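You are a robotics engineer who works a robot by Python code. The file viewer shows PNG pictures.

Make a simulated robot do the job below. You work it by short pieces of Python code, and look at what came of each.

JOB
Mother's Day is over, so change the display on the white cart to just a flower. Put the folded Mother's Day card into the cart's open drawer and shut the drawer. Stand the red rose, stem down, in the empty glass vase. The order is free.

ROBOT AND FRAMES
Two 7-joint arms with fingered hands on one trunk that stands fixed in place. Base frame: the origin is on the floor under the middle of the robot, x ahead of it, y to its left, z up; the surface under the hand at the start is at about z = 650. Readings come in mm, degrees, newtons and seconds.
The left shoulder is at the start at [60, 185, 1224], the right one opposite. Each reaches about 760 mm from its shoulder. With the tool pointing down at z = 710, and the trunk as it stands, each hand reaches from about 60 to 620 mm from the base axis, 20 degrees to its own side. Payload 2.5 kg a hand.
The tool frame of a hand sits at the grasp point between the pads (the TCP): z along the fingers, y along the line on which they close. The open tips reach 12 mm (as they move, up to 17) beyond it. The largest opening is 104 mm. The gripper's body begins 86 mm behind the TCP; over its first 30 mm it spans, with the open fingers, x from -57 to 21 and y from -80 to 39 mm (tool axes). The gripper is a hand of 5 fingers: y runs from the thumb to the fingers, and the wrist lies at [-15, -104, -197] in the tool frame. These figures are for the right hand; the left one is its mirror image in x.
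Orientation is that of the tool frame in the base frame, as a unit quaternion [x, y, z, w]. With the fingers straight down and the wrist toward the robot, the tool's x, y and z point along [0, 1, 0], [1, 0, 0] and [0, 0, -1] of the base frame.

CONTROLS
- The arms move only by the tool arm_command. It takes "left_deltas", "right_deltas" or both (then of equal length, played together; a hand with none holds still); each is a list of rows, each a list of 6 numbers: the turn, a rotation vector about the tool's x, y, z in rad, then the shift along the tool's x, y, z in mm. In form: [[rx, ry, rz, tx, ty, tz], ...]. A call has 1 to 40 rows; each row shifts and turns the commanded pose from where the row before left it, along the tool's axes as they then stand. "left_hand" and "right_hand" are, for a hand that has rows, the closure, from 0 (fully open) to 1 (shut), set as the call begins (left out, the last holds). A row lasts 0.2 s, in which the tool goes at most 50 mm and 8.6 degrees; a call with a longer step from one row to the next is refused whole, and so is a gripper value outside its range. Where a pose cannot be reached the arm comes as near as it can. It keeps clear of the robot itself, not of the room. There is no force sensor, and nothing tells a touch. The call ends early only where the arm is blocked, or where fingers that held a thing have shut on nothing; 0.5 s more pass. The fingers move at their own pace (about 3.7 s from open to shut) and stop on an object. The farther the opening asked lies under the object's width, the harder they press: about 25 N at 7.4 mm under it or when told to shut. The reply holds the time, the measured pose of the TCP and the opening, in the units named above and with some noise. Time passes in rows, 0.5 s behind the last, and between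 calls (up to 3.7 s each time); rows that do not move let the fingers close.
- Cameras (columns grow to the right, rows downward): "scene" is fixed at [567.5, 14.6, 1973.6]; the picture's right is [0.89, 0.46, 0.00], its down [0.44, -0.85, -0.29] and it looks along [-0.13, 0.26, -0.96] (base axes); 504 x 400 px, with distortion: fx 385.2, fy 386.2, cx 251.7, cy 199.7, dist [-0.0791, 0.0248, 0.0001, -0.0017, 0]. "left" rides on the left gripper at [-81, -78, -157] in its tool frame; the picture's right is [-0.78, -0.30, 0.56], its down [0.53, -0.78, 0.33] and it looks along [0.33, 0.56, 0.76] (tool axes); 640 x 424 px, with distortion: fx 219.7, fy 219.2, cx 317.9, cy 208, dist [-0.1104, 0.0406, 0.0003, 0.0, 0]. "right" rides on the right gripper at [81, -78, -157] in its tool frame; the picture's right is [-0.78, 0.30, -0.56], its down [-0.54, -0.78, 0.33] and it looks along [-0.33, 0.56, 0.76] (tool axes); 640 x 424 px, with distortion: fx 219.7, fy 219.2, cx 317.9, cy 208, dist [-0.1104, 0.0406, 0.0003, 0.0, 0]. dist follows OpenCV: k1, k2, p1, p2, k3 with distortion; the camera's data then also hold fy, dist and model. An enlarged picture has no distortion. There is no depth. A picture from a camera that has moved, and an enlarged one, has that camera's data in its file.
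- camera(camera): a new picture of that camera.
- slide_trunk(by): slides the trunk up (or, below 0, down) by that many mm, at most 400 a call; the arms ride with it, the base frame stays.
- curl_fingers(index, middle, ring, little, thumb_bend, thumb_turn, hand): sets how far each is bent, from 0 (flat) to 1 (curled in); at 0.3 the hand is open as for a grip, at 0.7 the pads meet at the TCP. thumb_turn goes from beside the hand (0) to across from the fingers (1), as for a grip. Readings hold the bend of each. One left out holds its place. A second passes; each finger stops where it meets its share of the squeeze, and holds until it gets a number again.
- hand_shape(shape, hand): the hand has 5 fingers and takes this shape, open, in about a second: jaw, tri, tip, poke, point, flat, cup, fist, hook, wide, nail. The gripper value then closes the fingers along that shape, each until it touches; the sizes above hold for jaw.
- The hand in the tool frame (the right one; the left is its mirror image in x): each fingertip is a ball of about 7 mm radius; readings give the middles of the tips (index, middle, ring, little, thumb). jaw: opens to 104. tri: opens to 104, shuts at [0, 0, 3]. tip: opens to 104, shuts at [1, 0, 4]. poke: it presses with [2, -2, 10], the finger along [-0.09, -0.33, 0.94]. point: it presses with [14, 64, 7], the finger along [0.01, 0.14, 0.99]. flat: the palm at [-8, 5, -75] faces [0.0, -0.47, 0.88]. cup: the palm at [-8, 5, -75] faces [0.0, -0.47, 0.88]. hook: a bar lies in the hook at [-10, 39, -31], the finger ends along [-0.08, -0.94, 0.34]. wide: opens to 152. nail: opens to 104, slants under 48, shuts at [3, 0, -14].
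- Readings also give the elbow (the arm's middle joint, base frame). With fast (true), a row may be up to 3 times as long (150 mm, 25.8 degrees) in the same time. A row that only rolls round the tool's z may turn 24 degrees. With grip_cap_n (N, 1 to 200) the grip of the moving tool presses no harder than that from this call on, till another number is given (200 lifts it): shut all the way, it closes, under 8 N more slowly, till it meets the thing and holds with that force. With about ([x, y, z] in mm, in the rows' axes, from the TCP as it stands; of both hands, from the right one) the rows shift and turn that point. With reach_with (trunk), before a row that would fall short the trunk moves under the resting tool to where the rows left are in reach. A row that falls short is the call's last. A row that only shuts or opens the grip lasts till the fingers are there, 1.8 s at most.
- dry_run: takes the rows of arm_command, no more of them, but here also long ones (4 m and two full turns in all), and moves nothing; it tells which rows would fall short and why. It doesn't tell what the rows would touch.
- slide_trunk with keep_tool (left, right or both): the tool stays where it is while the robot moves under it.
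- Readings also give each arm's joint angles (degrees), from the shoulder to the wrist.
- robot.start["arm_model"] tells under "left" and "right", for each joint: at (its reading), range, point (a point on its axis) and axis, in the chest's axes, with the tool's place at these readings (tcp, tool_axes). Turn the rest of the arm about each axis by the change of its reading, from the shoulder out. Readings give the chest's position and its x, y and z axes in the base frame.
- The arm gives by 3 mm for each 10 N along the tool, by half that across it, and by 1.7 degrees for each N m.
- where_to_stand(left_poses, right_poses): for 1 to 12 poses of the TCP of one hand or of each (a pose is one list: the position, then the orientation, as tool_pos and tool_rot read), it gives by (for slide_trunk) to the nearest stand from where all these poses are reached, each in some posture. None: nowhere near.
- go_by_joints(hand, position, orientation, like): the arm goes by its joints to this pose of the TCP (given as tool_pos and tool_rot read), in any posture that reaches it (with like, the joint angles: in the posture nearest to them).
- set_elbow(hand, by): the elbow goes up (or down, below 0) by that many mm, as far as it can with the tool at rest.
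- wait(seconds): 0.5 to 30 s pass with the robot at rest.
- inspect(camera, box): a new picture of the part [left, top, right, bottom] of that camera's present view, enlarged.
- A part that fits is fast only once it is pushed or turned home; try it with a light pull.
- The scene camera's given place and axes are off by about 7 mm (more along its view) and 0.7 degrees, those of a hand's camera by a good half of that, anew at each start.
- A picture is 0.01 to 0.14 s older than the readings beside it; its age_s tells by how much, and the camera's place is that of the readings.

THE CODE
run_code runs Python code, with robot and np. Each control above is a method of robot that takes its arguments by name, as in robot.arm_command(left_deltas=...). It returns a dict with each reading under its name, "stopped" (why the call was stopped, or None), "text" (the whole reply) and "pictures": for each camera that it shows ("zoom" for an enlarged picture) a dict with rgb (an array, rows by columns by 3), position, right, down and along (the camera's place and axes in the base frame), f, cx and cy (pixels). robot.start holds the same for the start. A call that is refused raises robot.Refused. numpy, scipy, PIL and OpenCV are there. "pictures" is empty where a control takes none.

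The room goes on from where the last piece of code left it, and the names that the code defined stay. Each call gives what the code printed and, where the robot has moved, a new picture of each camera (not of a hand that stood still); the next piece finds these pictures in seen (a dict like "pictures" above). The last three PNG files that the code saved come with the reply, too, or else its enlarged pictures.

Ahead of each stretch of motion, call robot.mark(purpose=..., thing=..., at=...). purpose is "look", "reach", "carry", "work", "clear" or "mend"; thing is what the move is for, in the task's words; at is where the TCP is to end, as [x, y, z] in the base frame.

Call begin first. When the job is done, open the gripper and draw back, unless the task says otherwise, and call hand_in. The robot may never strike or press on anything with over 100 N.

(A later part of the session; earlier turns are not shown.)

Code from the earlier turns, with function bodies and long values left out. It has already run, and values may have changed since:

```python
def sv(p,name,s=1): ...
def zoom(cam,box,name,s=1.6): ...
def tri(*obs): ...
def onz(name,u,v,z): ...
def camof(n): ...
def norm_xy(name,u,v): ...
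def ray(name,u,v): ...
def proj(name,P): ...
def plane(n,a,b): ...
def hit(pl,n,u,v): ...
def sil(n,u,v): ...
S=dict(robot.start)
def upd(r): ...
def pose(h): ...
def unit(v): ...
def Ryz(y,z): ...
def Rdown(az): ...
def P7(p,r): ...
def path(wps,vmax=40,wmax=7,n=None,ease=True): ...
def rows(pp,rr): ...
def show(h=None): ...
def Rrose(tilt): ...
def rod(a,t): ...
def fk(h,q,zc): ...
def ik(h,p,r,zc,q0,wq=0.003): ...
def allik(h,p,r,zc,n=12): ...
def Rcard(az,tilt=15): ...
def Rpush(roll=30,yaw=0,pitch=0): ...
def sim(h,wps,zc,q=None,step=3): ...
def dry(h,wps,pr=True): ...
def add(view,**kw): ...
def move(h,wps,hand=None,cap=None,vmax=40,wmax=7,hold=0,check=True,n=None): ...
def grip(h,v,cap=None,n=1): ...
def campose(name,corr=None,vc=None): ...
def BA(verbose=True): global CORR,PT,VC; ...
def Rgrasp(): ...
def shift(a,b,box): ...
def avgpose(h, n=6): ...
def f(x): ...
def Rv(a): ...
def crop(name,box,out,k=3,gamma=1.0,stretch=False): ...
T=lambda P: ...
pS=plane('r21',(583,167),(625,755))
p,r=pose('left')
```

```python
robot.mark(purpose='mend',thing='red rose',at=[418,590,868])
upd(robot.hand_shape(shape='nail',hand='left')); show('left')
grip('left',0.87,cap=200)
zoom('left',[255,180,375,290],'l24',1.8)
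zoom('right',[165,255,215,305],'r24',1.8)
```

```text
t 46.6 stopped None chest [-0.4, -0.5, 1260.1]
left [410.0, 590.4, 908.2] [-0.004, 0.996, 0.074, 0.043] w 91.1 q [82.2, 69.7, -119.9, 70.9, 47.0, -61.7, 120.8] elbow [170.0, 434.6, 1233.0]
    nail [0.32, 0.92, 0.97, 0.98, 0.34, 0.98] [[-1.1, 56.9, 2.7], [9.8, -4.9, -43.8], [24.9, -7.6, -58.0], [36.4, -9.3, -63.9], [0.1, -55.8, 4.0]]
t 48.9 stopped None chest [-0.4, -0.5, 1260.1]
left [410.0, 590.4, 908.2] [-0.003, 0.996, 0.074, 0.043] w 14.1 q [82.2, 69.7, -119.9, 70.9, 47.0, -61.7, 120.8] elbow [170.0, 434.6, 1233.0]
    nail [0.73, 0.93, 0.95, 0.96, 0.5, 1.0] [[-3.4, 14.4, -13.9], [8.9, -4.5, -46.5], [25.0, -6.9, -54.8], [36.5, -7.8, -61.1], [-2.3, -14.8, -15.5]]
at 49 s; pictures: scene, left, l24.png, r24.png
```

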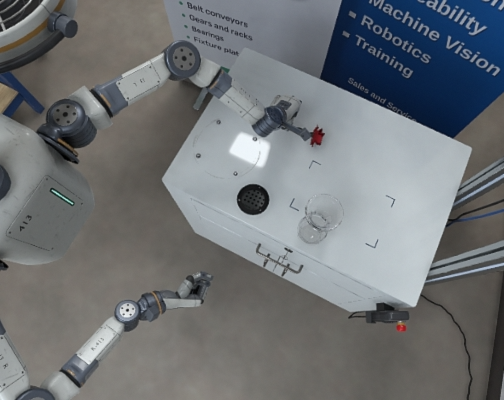

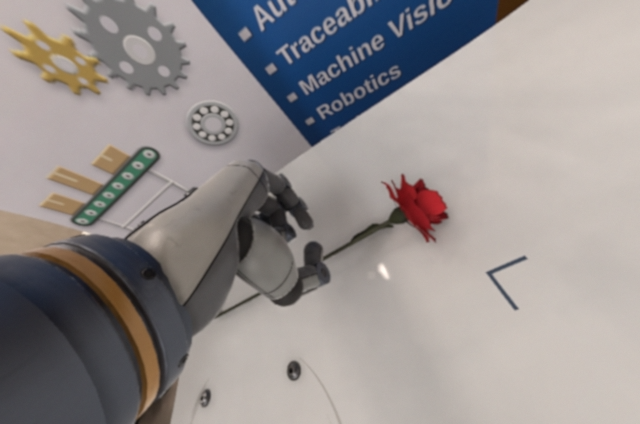

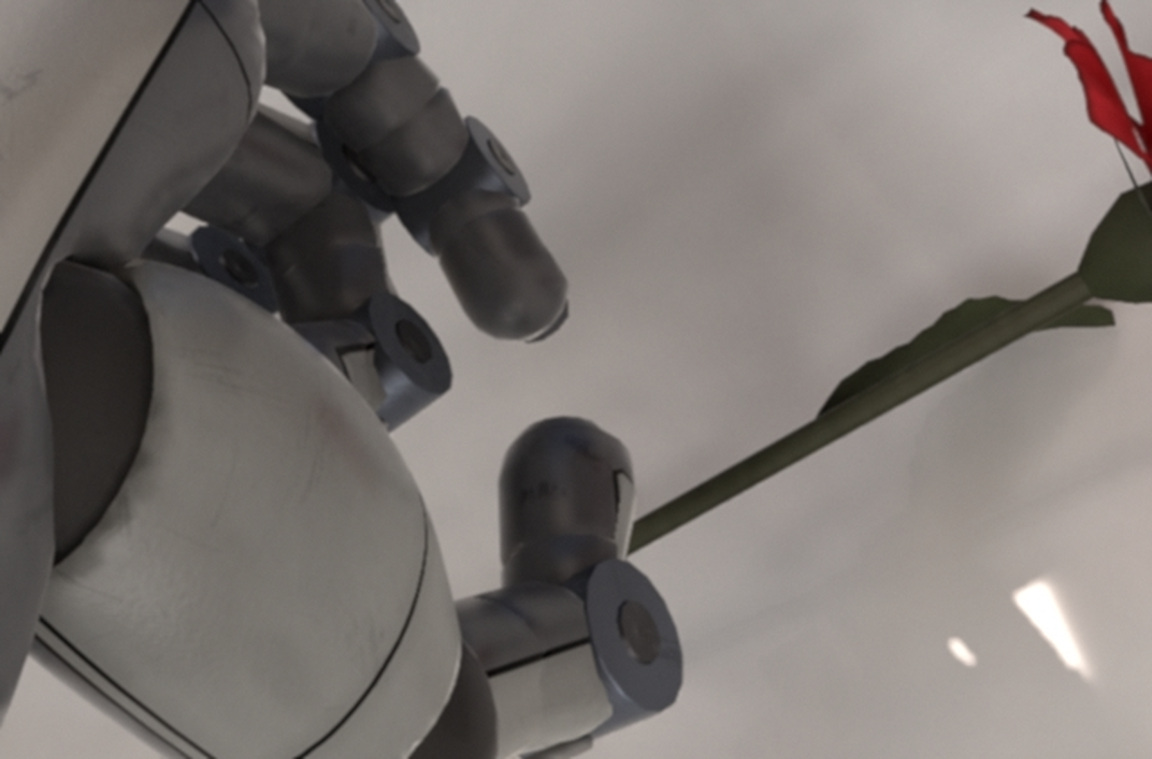

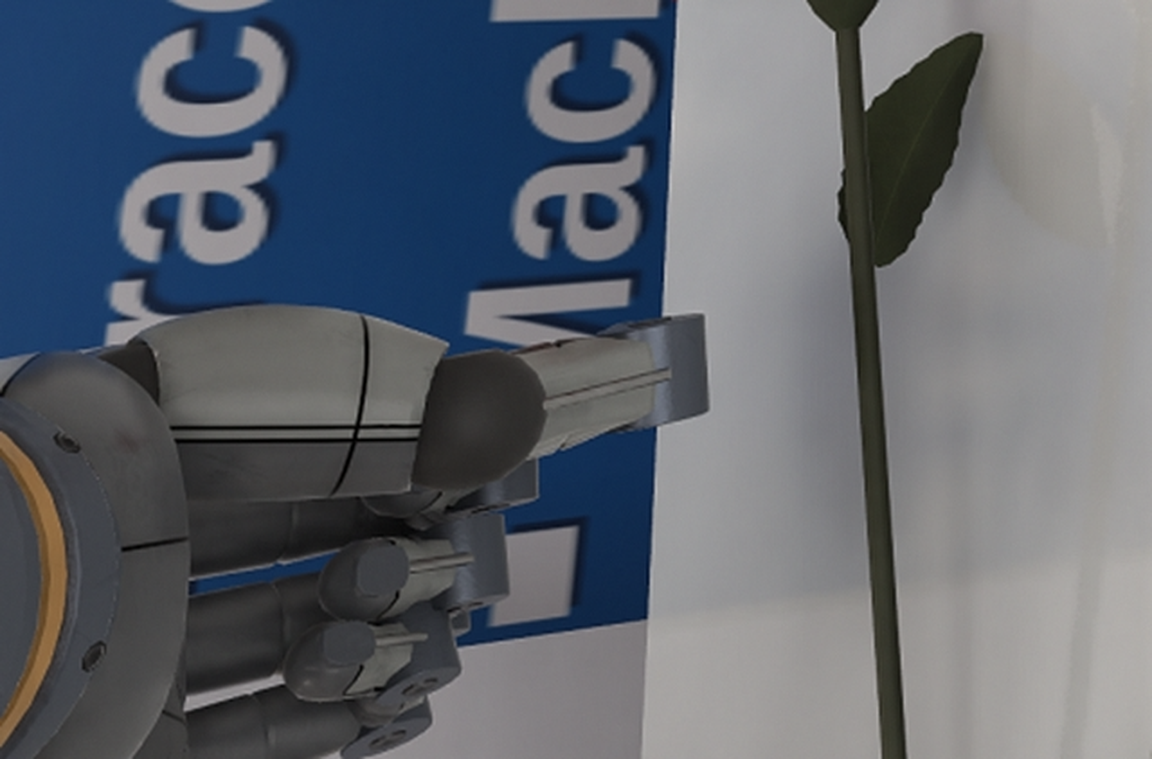

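```python
p,r=pose('left'); T=lambda P: r.inv().apply(P-p)
pS=plane('r24',(847,32),(894,755)); A=[]
for uv in [(1084,286),(640,534)]: P=hit(pS,'l24',*uv); A.append(T(P)); print(uv,P,T(P))
pS=plane('r23',(718,163),(757,755))
for uv in [(906,285),(500,513),(70,752)]: P=hit(pS,'l23',*uv); print(uv,P,T(P))
d=unit(A[1]-A[0]); G=A[0]+d*56; print('grasp point in tool',G,d*100)
sh=G-np.array([-3,1.0,-9.8]); print(sh)
w=np.array([2,3,3,2,1.]); w/=w.sum()
upd(robot.arm_command(left_deltas=[[0,0,0]+[float(x) for x in sh*k] for k in w])); show('left')
zoom('left',[265,180,415,290],'l25',1.8)
zoom('right',[180,245,235,300],'r25',1.8)
```

```text
(1084, 286) [473.6 589.1 882.2] [-61.2  -5.9  30.8]
(640, 534) [399.8 590.7 875.1] [13.  -4.4 31.8]
(906, 285) [473.9 589.2 882.2] [-61.4  -5.8  30.9]
(500, 513) [406.2 590.6 875.7] [ 6.6 -4.6 31.8]
(70, 752) [313.4 592.9 866.5] [99.9 -2.5 33.2]
grasp point in tool [-5.2 -4.8 31.6] [100.    2.    1.4]
[-2.2 -5.8 41.4]
t 50.2 stopped None chest [-0.3, -0.5, 1260.1]
left [417.2, 589.9, 866.5] [-0.003, 0.996, 0.074, 0.043] w 13.7 q [73.9, 62.7, -119.4, 61.2, 48.7, -55.7, 124.0] elbow [191.5, 415.5, 1212.0]
    nail [0.73, 0.93, 0.95, 0.96, 0.5, 1.0] [[-3.4, 14.4, -13.9], [8.9, -4.5, -46.5], [25.0, -6.9, -54.8], [36.5, -7.8, -61.1], [-2.3, -14.8, -15.5]]
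at 50 s; pictures: scene, left, l25.png, r25.png
```

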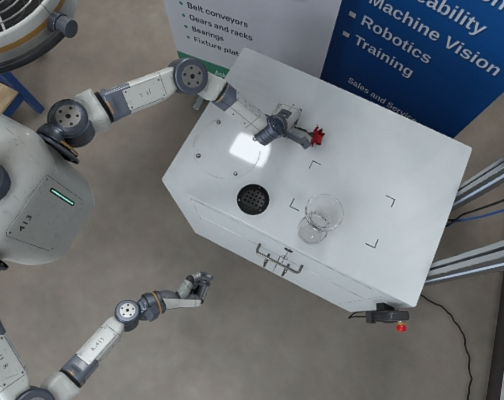

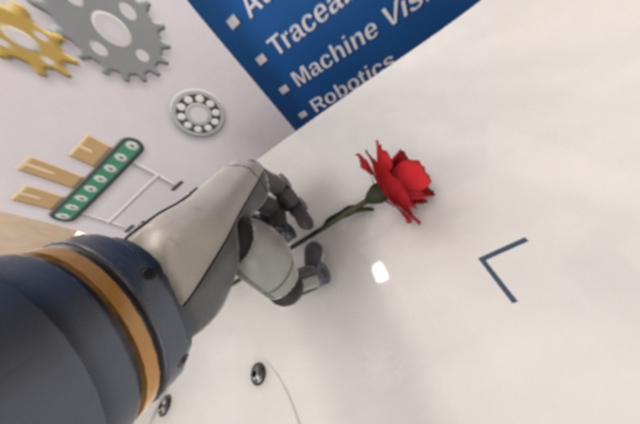

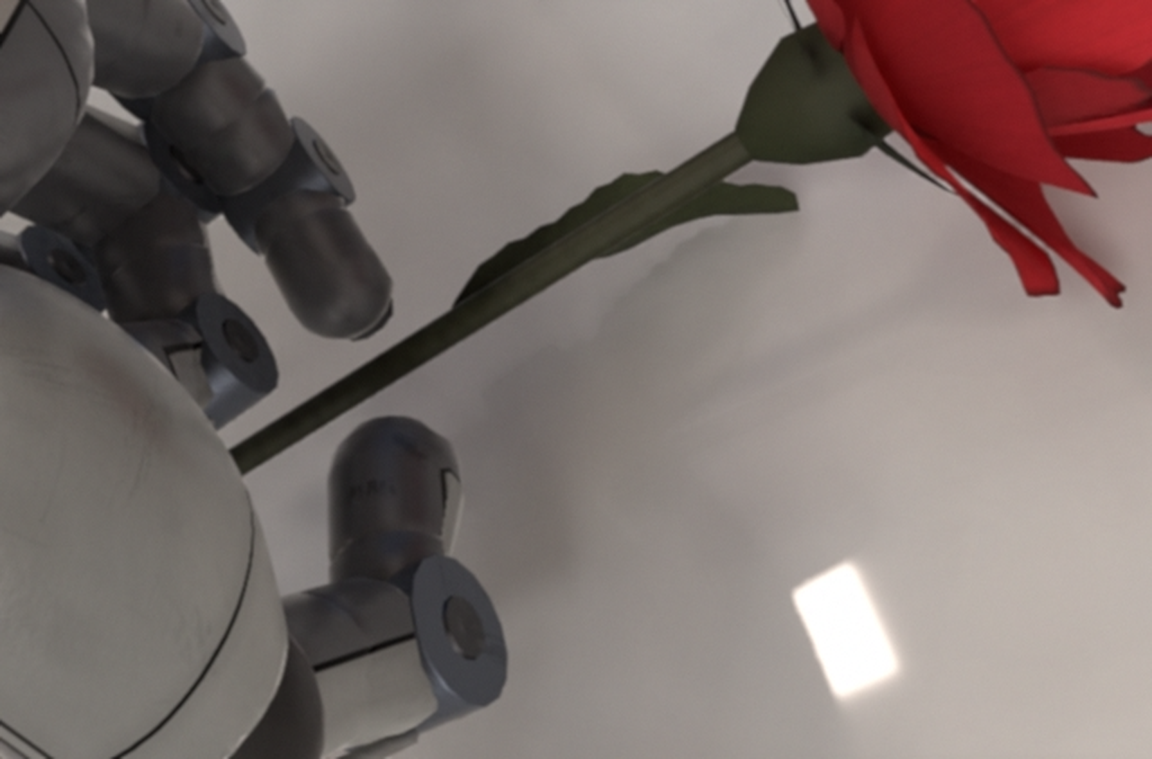

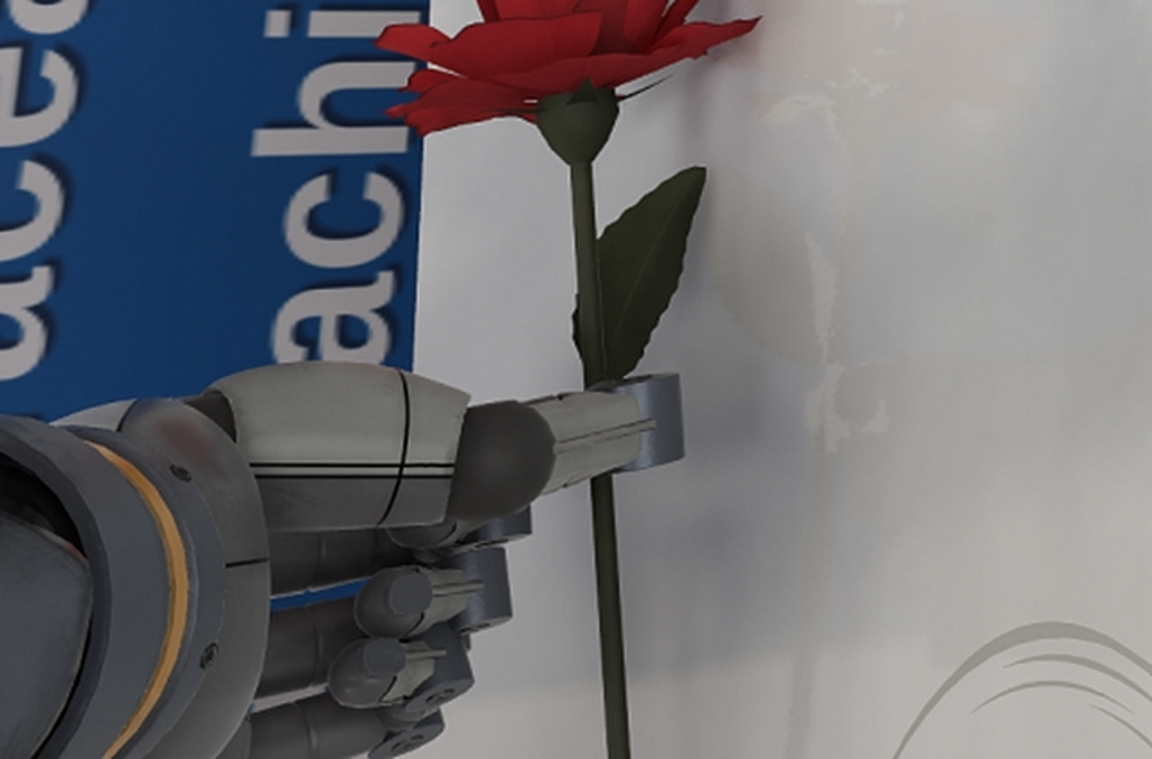

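```python
p,r=pose('left'); T=lambda P: r.inv().apply(P-p)
pS=plane('r25',(581,167),(619,755))
for uv in [(743,146),(400,359),(238,461)]: P=hit(pS,'l25',*uv); print(uv,P,T(P))
def onx(n,u,v,x): return T(hit((p+r.apply([x,0,0]),r.apply([1,0,0])),n,u,v))
print('idx ball',onx('l25',340,287,-3.8),'thumb ball',onx('l25',393,481,-2.8))
print('nail edge mid',onx('l25',374,329,-3.8),'ends',onx('l25',355,339,0.2),onx('l25',392,315,-7.8))
print('idx DIP',onx('l25',323,156,-12.5),'thumb IP',onx('l25',462,628,-12))
zoom('left',[285,205,335,262],'l26',1.8); crop('l26',(200,0,950,759),'c1.png',1.2,0.55)
zoom('scene',[275,112,310,145],'s21',2); crop('s21',(0,0,1008,792),'c2.png',1,0.6)
```

```text
(743, 146) [473.4 588.3 882.5] [-57.3   0.1 -11.2]
(400, 359) [423.1 589.6 877.6] [ -6.8   1.2 -10.4]
(238, 461) [395.3 590.  874.9] [ 21.1   1.6 -10.2]
idx ball [ -3.8  13.  -14. ] thumb ball [ -2.8 -14.8 -14.7]
nail edge mid [-3.8  8.1 -8.8] ends [ 0.2  9.4 -7.2] [ -7.8   7.3 -10.5]
idx DIP [-12.5  24.7 -23.4] thumb IP [-12.  -38.7 -27. ]
at 50 s; pictures: c1.png, s21.png, c2.png
```

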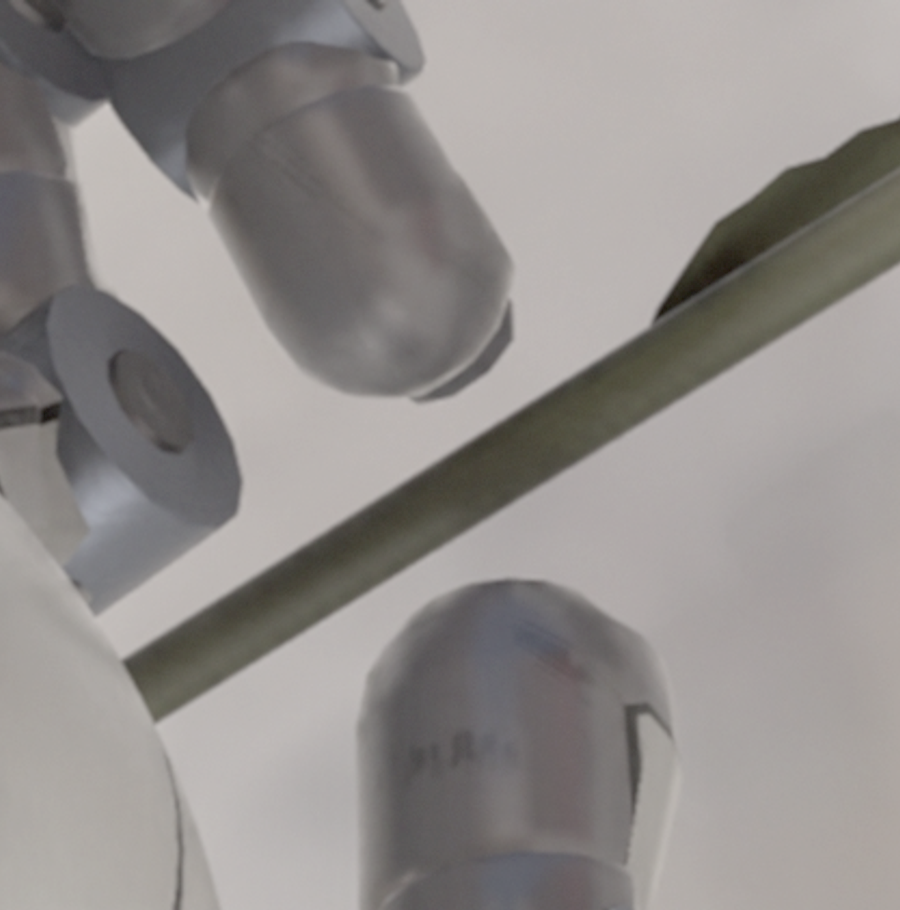

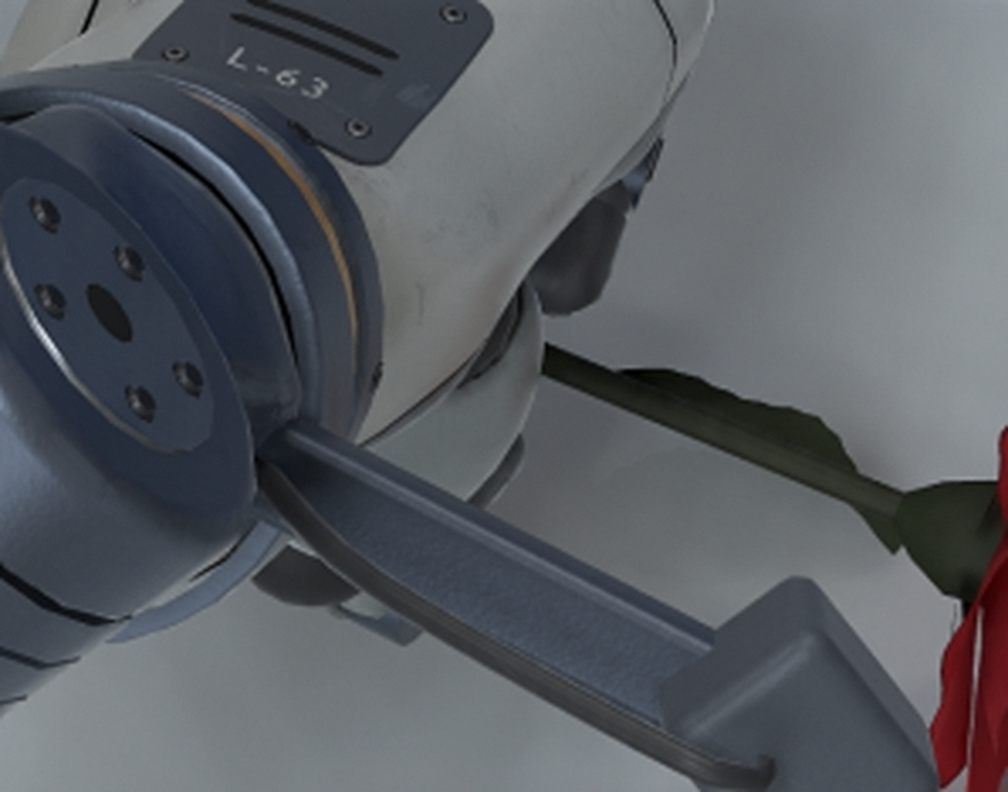

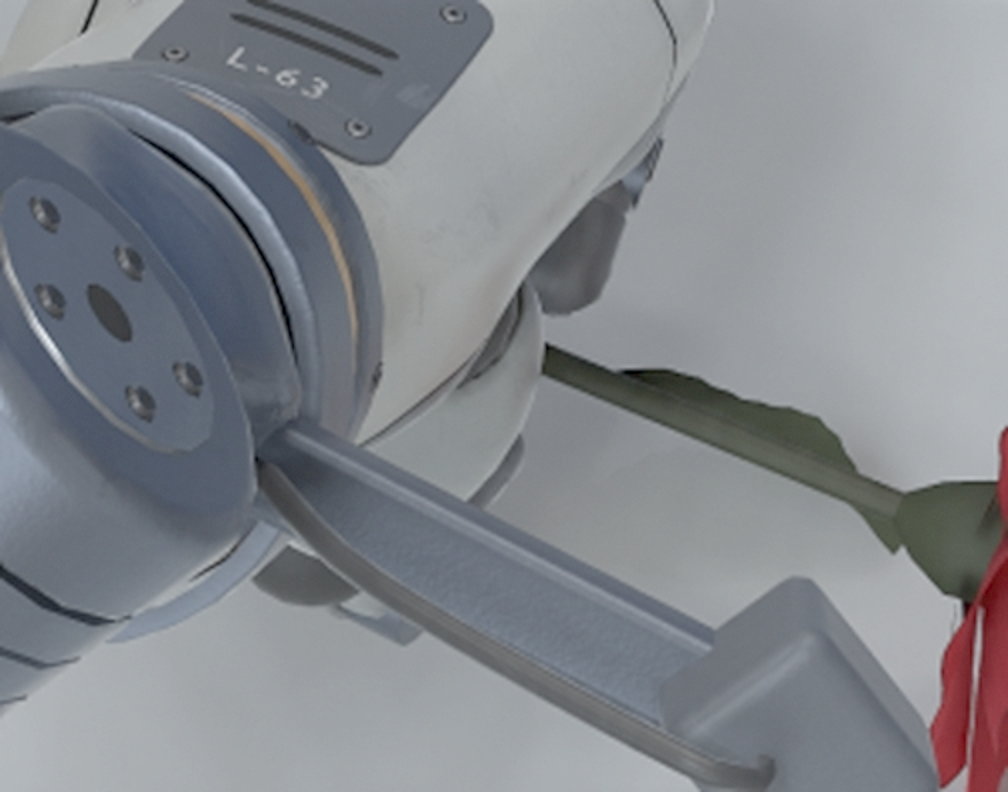

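```python
grip('left',1.0,cap=5,n=4)
zoom('left',[265,180,415,290],'l27',1.8)
zoom('right',[180,245,235,300],'r27',1.8)
zoom('left',[285,205,335,262],'l28',1.8); crop('l28',(200,0,950,759),'l28.png',1.2,0.55)
```

```text
t 52.1 stopped None chest [-0.4, -0.5, 1260.1]
left [416.9, 590.0, 866.7] [-0.004, 0.996, 0.074, 0.043] w 0.0 q [74.0, 62.8, -119.5, 61.2, 48.6, -55.7, 124.0] elbow [191.5, 415.5, 1212.0]
    nail [0.76, 0.98, 1.0, 1.0, 0.5, 1.0] [[-4.8, 5.2, -13.2], [8.7, -3.7, -54.7], [24.4, -7.0, -62.1], [36.2, -6.8, -68.7], [-2.7, -8.4, -14.7]]
at 52 s; pictures: scene, left, l27.png, r27.png, l28.png
```

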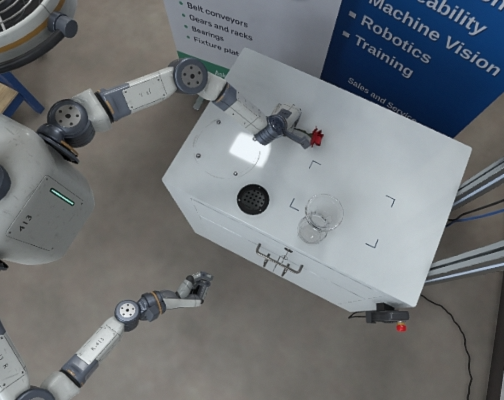

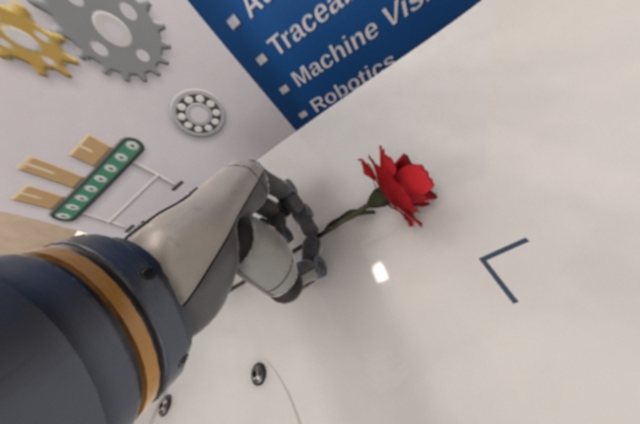

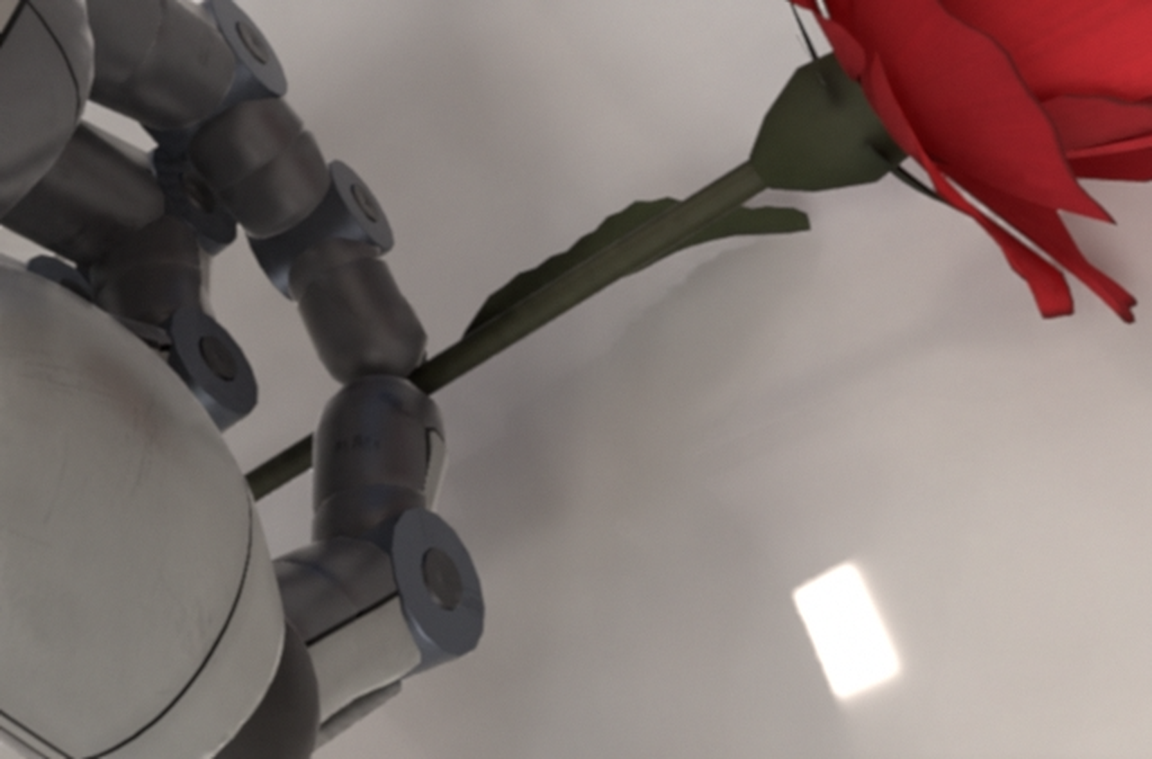

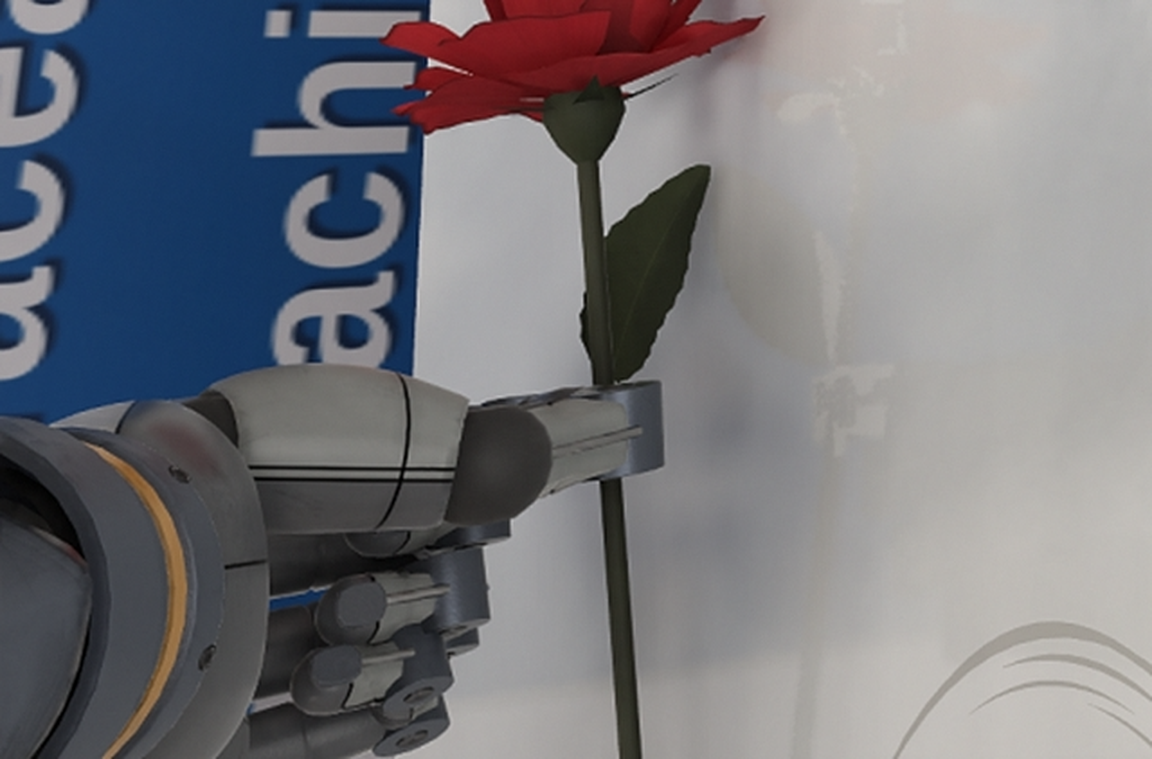

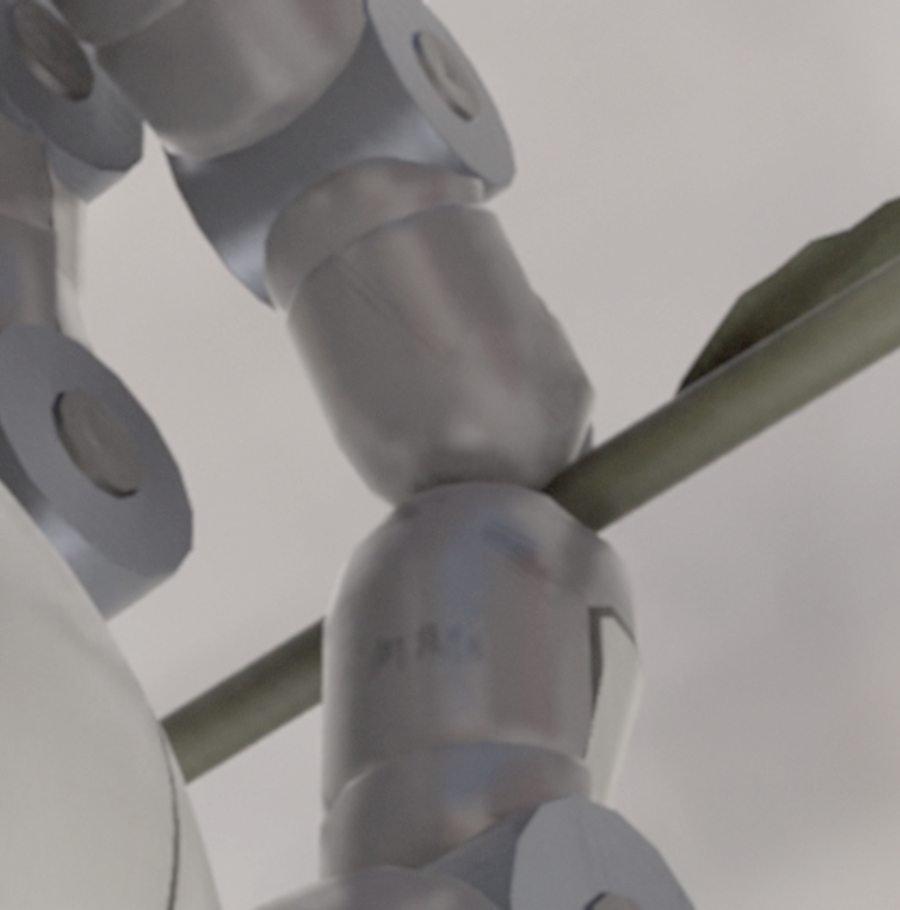

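```python
p,r=pose('left')
upd(robot.arm_command(left_deltas=[[0,0,0]+[float(x) for x in r.inv().apply([0,0,s])] for s in (4,8,8,8)])); show('left')
zoom('left',[265,180,415,290],'l29',1.8)
zoom('right',[165,240,235,320],'r29',1.8)
```

```text
t 53.2 stopped None chest [-0.4, -0.6, 1260.1]
left [416.0, 590.0, 894.6] [-0.004, 0.996, 0.075, 0.043] w 0.0 q [78.5, 67.0, -118.0, 67.0, 47.4, -60.0, 121.2] elbow [178.4, 427.3, 1223.7]
    nail [0.76, 1.0, 1.0, 1.0, 0.5, 1.0] [[-4.8, 5.2, -13.2], [9.5, -2.8, -57.4], [25.8, -5.8, -64.1], [36.6, -5.9, -69.1], [-2.6, -8.7, -14.6]]
at 53 s; pictures: scene, left, l29.png, r29.png
```

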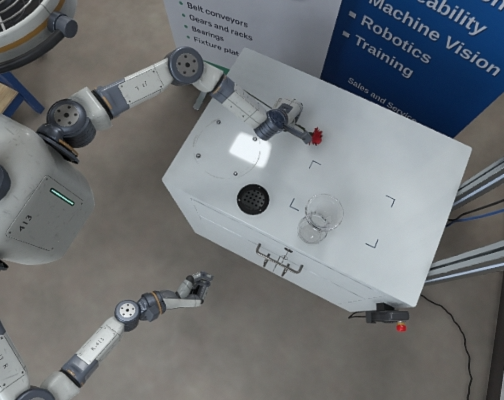

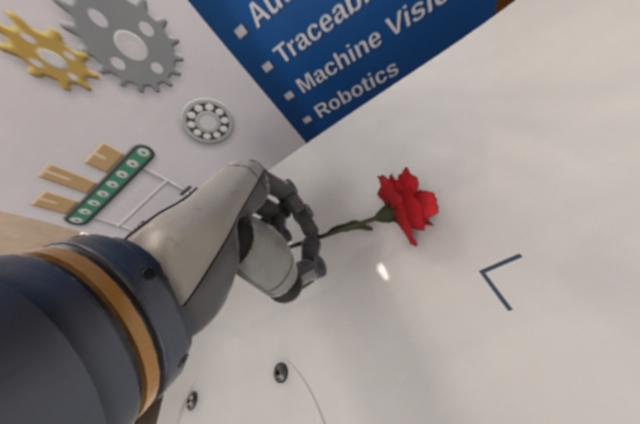

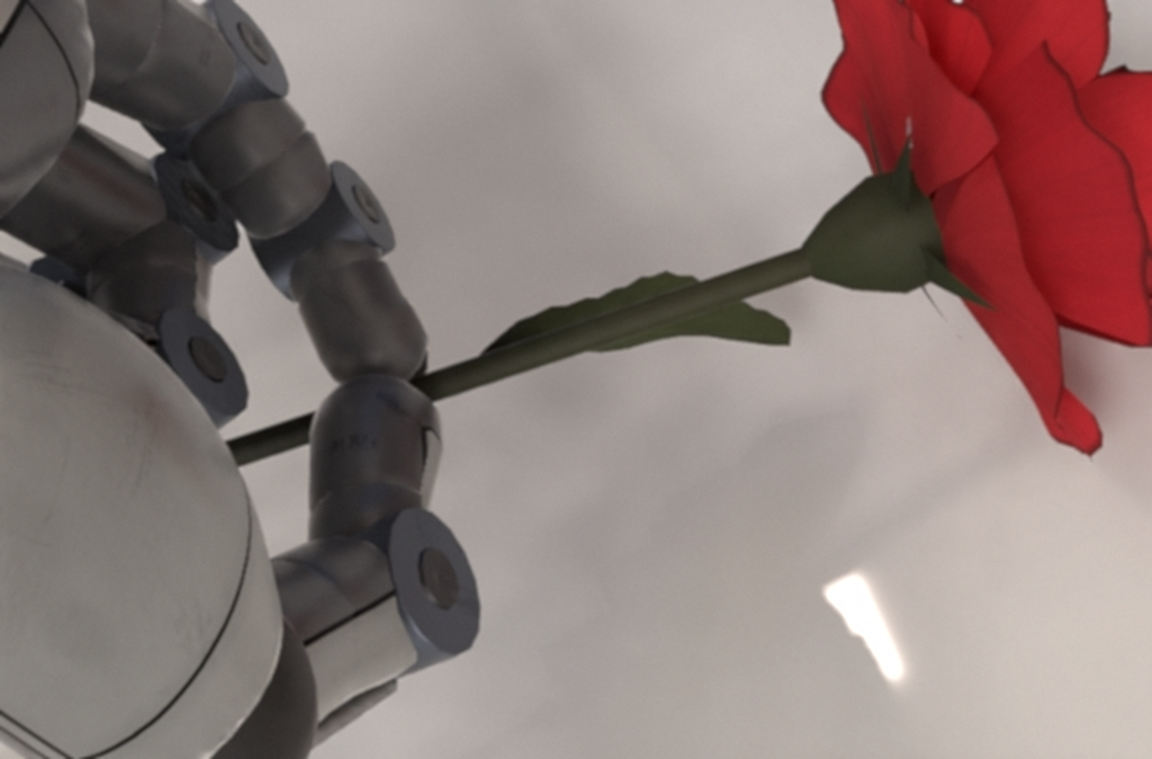

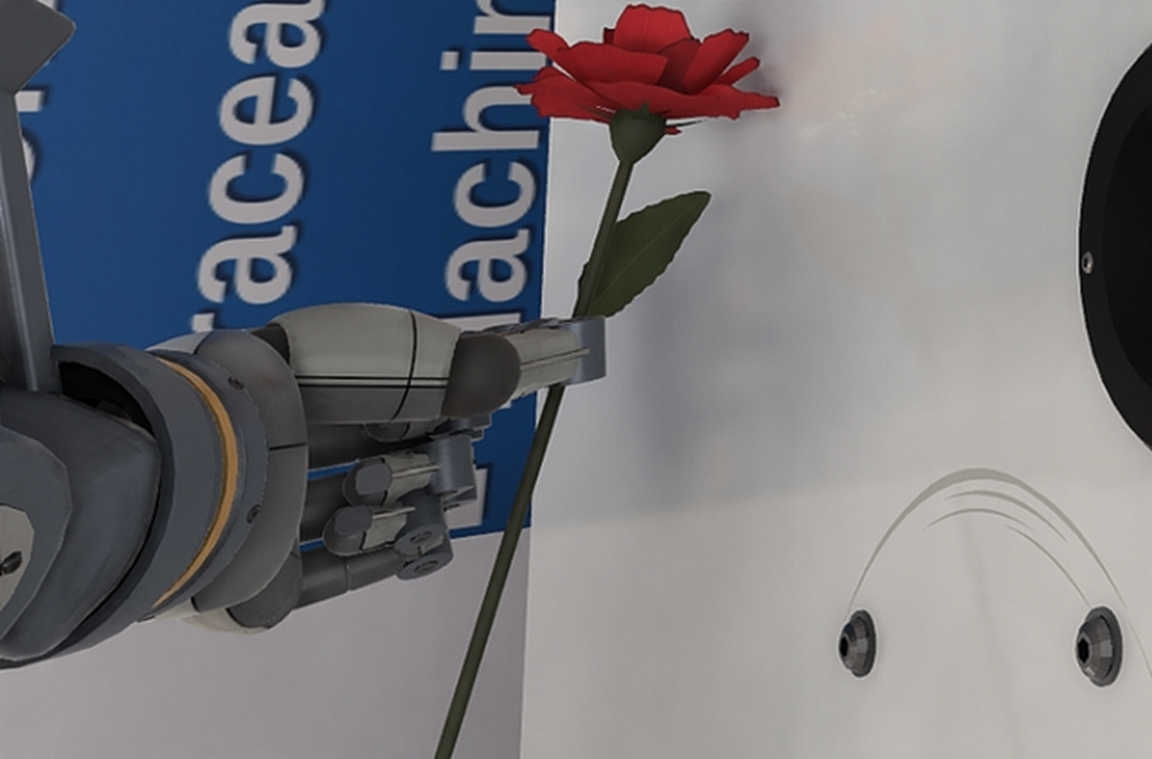

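```python
p,r=pose('left'); T=lambda P: r.inv().apply(P-p)
pS=plane('r29',(627,163),(443,755))
for uv in [(807,261),(440,383),(236,452)]: P=hit(pS,'l29',*uv); print(uv,P,T(P))
print('leaf tip now',tri(('l29',790,344),('r29',709,193)),'before',tri(('l27',809,229),('r27',709,167)))
print('petal tip now',tri(('l29',1091,454),('r29',779,104)),'before',tri(('l27',1133,321),('r27',764,17)))
pS=plane('r27',(588,165),(630,755))
for uv in [(758,174),(440,371),(252,486)]: P=hit(pS,'l27',*uv); print(uv,P,T(P+[0,0,28]))
```

```text
(807, 261) [472.5 584.2 891.8] [-56.1  -6.9   6.7]
(440, 383) [426.4 586.5 903.2] [-11.1  -2.3  -8.1]
(236, 452) [399.4 587.6 910. ] [ 15.2   0.2 -16.9]
leaf tip now (array([462.2, 591.3, 865.1]), array([0.6, 0.6])) before (array([472.7, 594.1, 853.6]), array([0.1, 0.1]))
petal tip now (array([487.4, 564.1, 853.6]), array([2.1, 2.1])) before (array([499.8, 562.6, 854. ]), array([0.4, 0.4]))
(758, 174) [473.1 584.3 882.4] [-58.2  -4.1 -11.6]
(440, 371) [427.6 585.1 877.8] [-12.5  -3.3 -10.8]
(252, 486) [396.1 586.  874.5] [ 19.2  -2.5 -10.1]
at 53 s; pictures: none, as the robot has not moved
```

```python
upd(robot.curl_fingers(ring=0.82,hand='left')); show('left')
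zoom('left',[265,180,415,290],'l30',1.8)
zoom('right',[165,240,235,320],'r30',1.8)
```

```text
t 54.1 stopped None chest [-0.4, -0.5, 1260.1]
left [416.1, 589.9, 894.2] [-0.003, 0.996, 0.074, 0.043] w 0.0 q [78.5, 67.0, -118.0, 66.9, 47.4, -60.0, 121.2] elbow [177.9, 427.0, 1227.0]
    fingers [0.76, 1.0, 0.98, 1.0, 0.5, 1.0] [[-5.2, 4.3, -13.4], [9.5, -2.8, -57.4], [24.8, -6.6, -60.4], [36.6, -5.9, -69.1], [-2.6, -8.7, -14.6]]
at 54 s; pictures: scene, l30.png, r30.png
```

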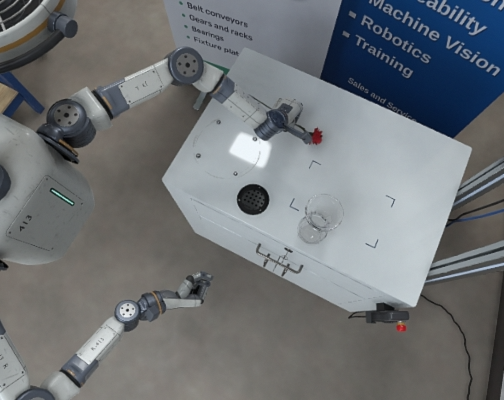

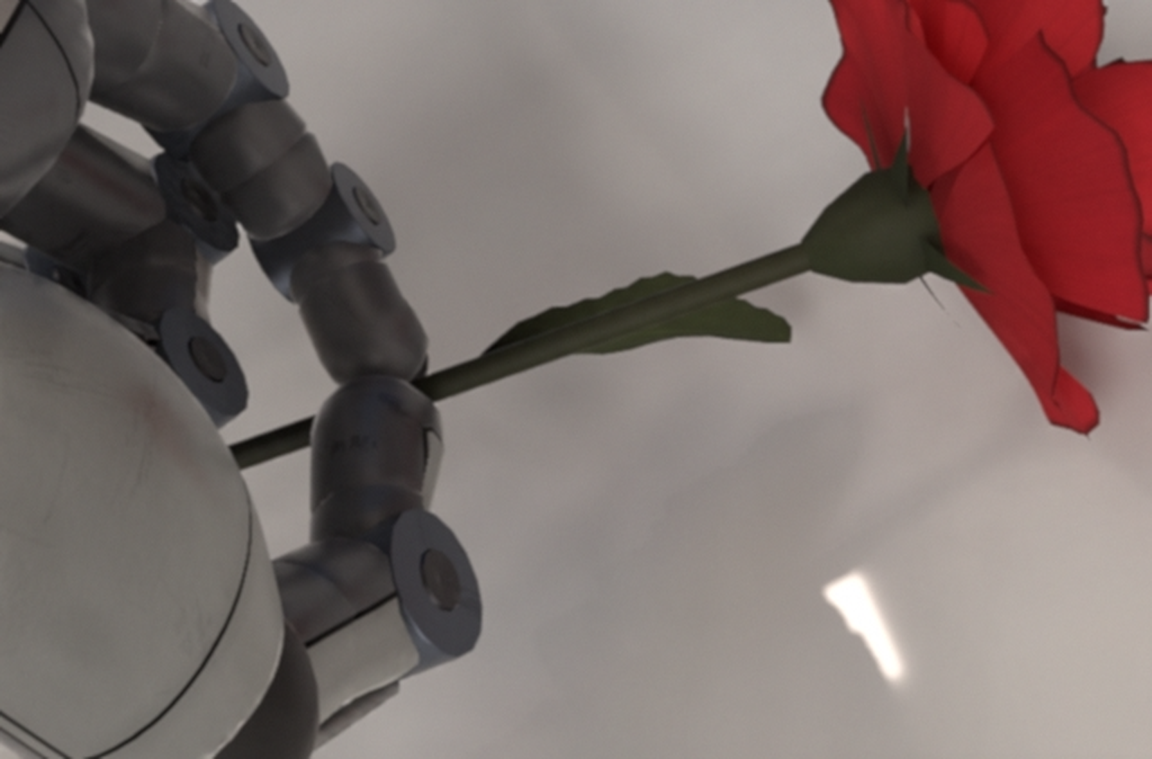

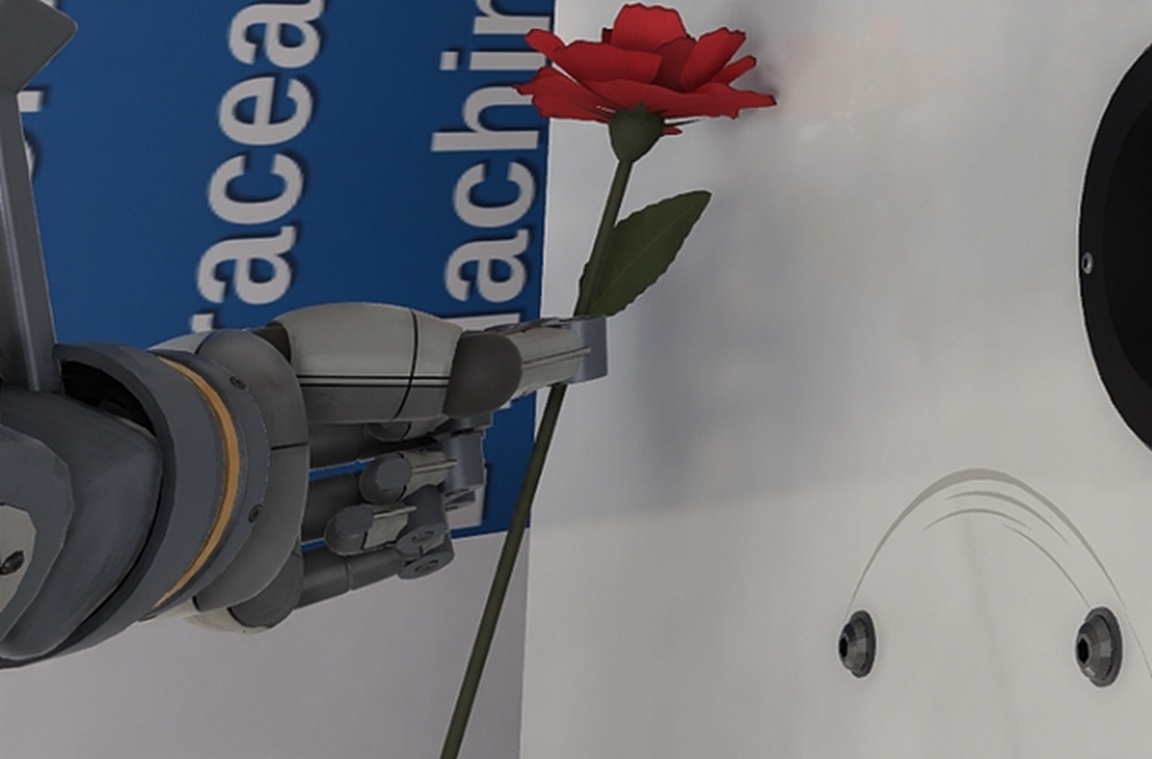

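```python
print(S['text'][:900])
upd(robot.wait(seconds=1.0)); show('left')
zoom('left',[265,180,415,290],'l31',1.8)
zoom('right',[165,240,235,320],'r31',1.8)
```

```text
clock: 54.1
left_tool_pos: [416.1, 589.9, 894.2]
left_tool_rot: [-0.003, 0.996, 0.074, 0.043]
left_width: 0.0
left_shape: fingers
left_bend: [0.76, 1.0, 0.98, 1.0, 0.5, 1.0]
left_fingertips: [[-5.2, 4.3, -13.4], [9.5, -2.8, -57.4], [24.8, -6.6, -60.4], [36.6, -5.9, -69.1], [-2.6, -8.7, -14.6]]
left_joint angles: [78.5, 67.0, -118.0, 66.9, 47.4, -60.0, 121.2]
left_elbow: [177.9, 427.0, 1227.0]
right_tool_pos: [401.5, 72.6, 956.5]
right_tool_rot: [0.664, 0.383, 0.321, -0.557]
right_width: 0.0
right_shape: fist
right_bend: [1.0, 1.0, 1.0, 1.0, 0.86, 0.85]
right_fingertips: [[6.4, -5.7, -59.3], [-9.7, -7.5, -58.2], [-24.5, -10.0, -63.7], [-37.3, -9.9, -66.3], [18.4, 17.0, -18.9]]
right_joint angles: [67.9, 37.3, -116.2, 108.6, -32.8, -26.5, -147.7]
right_elbow: [264.6, -334.5, 1166.3]
trunk travel left (down, up): [-654.0, 286.0]
chest position: [-0.4, -0.5, 1260.1]
chest axes: [[1.0, 0.0, 0
t 55.1 stopped None chest [-0.4, -0.5, 1260.1]
left [416.1, 589.9, 894.2] [-0.003, 0.996, 0.074, 0.043] w 0.0 q [78.5, 67.0, -118.0, 66.9, 47.4, -60.0, 121.2] elbow [177.9, 427.0, 1227.0]
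    fingers [0.76, 1.0, 0.97, 1.0, 0.5, 1.0] [[-5.2, 4.3, -13.4], [9.5, -2.8, -57.4], [24.3, -6.1, -58.9], [36.6, -5.9, -69.1], [-2.6, -8.7, -14.6]]
at 55 s; pictures: scene, l31.png, r31.png
```

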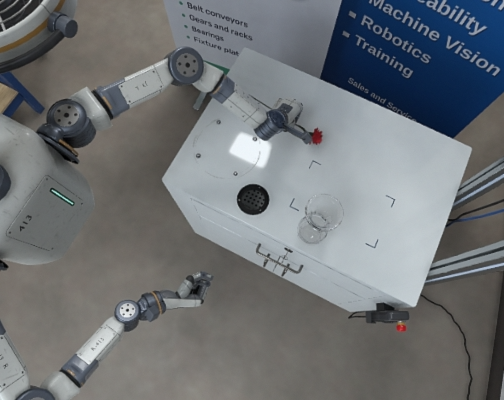

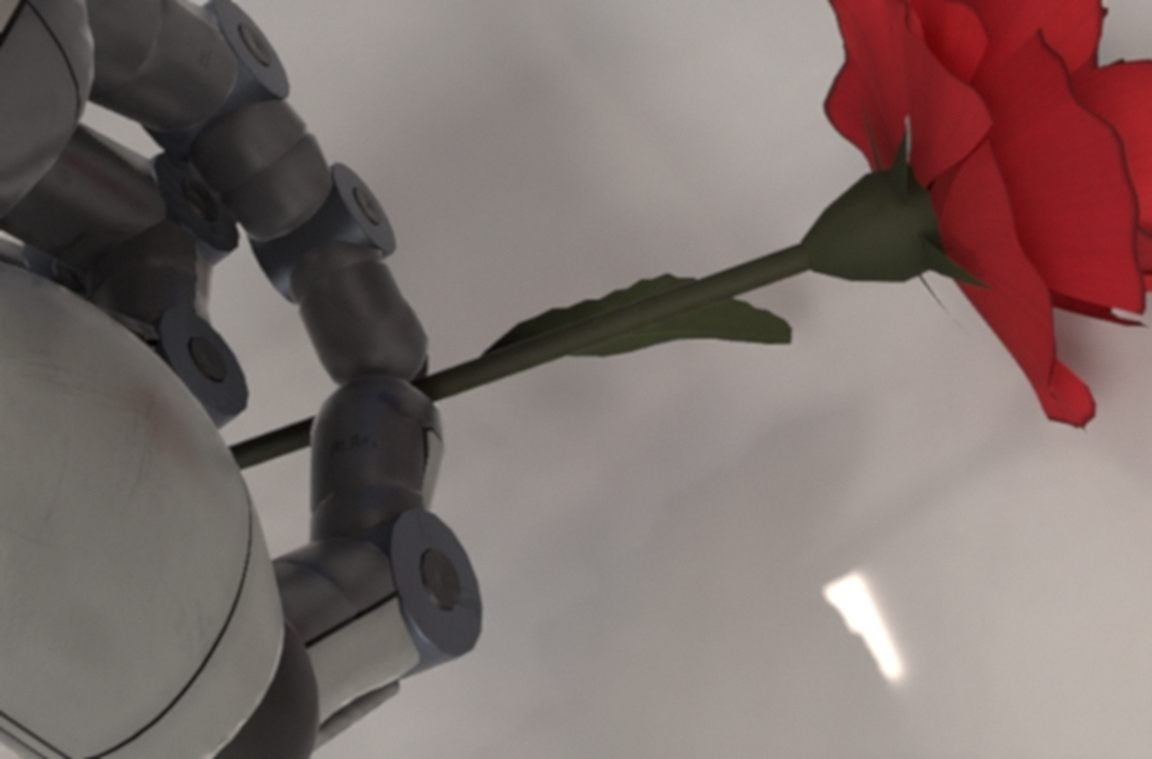

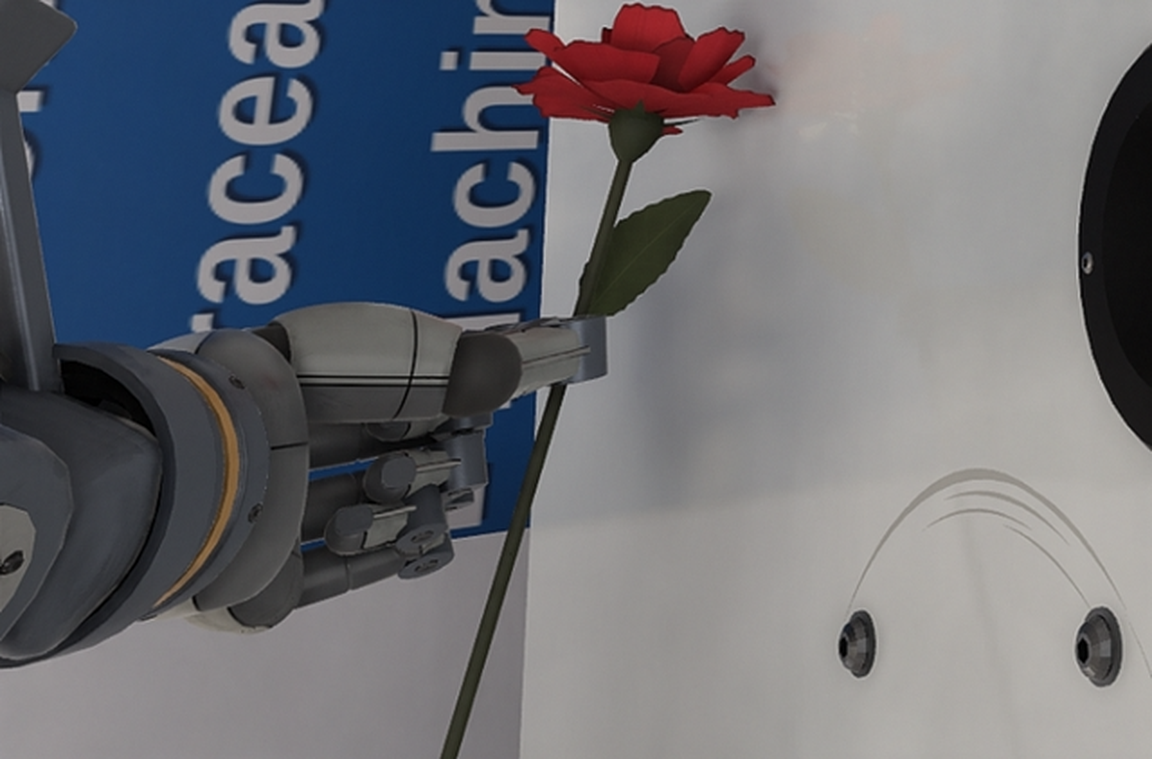

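```python
upd(robot.curl_fingers(middle=0.94,ring=0.82,little=0.78,hand='left')); show('left')
zoom('left',[265,180,415,290],'l32',1.8)
zoom('right',[165,240,235,320],'r32',1.8)
```

```text
t 56.0 stopped None chest [-0.4, -0.5, 1260.1]
left [416.1, 589.9, 894.2] [-0.003, 0.996, 0.074, 0.043] w 0.0 q [78.5, 67.0, -118.0, 66.9, 47.4, -60.0, 121.2] elbow [177.9, 427.0, 1227.0]
    fingers [0.76, 0.99, 0.95, 1.0, 0.5, 1.0] [[-5.2, 4.3, -13.4], [8.6, -5.2, -56.1], [25.0, -6.1, -55.0], [36.5, -5.6, -66.9], [-2.6, -8.7, -14.6]]
at 56 s; pictures: scene, l32.png, r32.png
```

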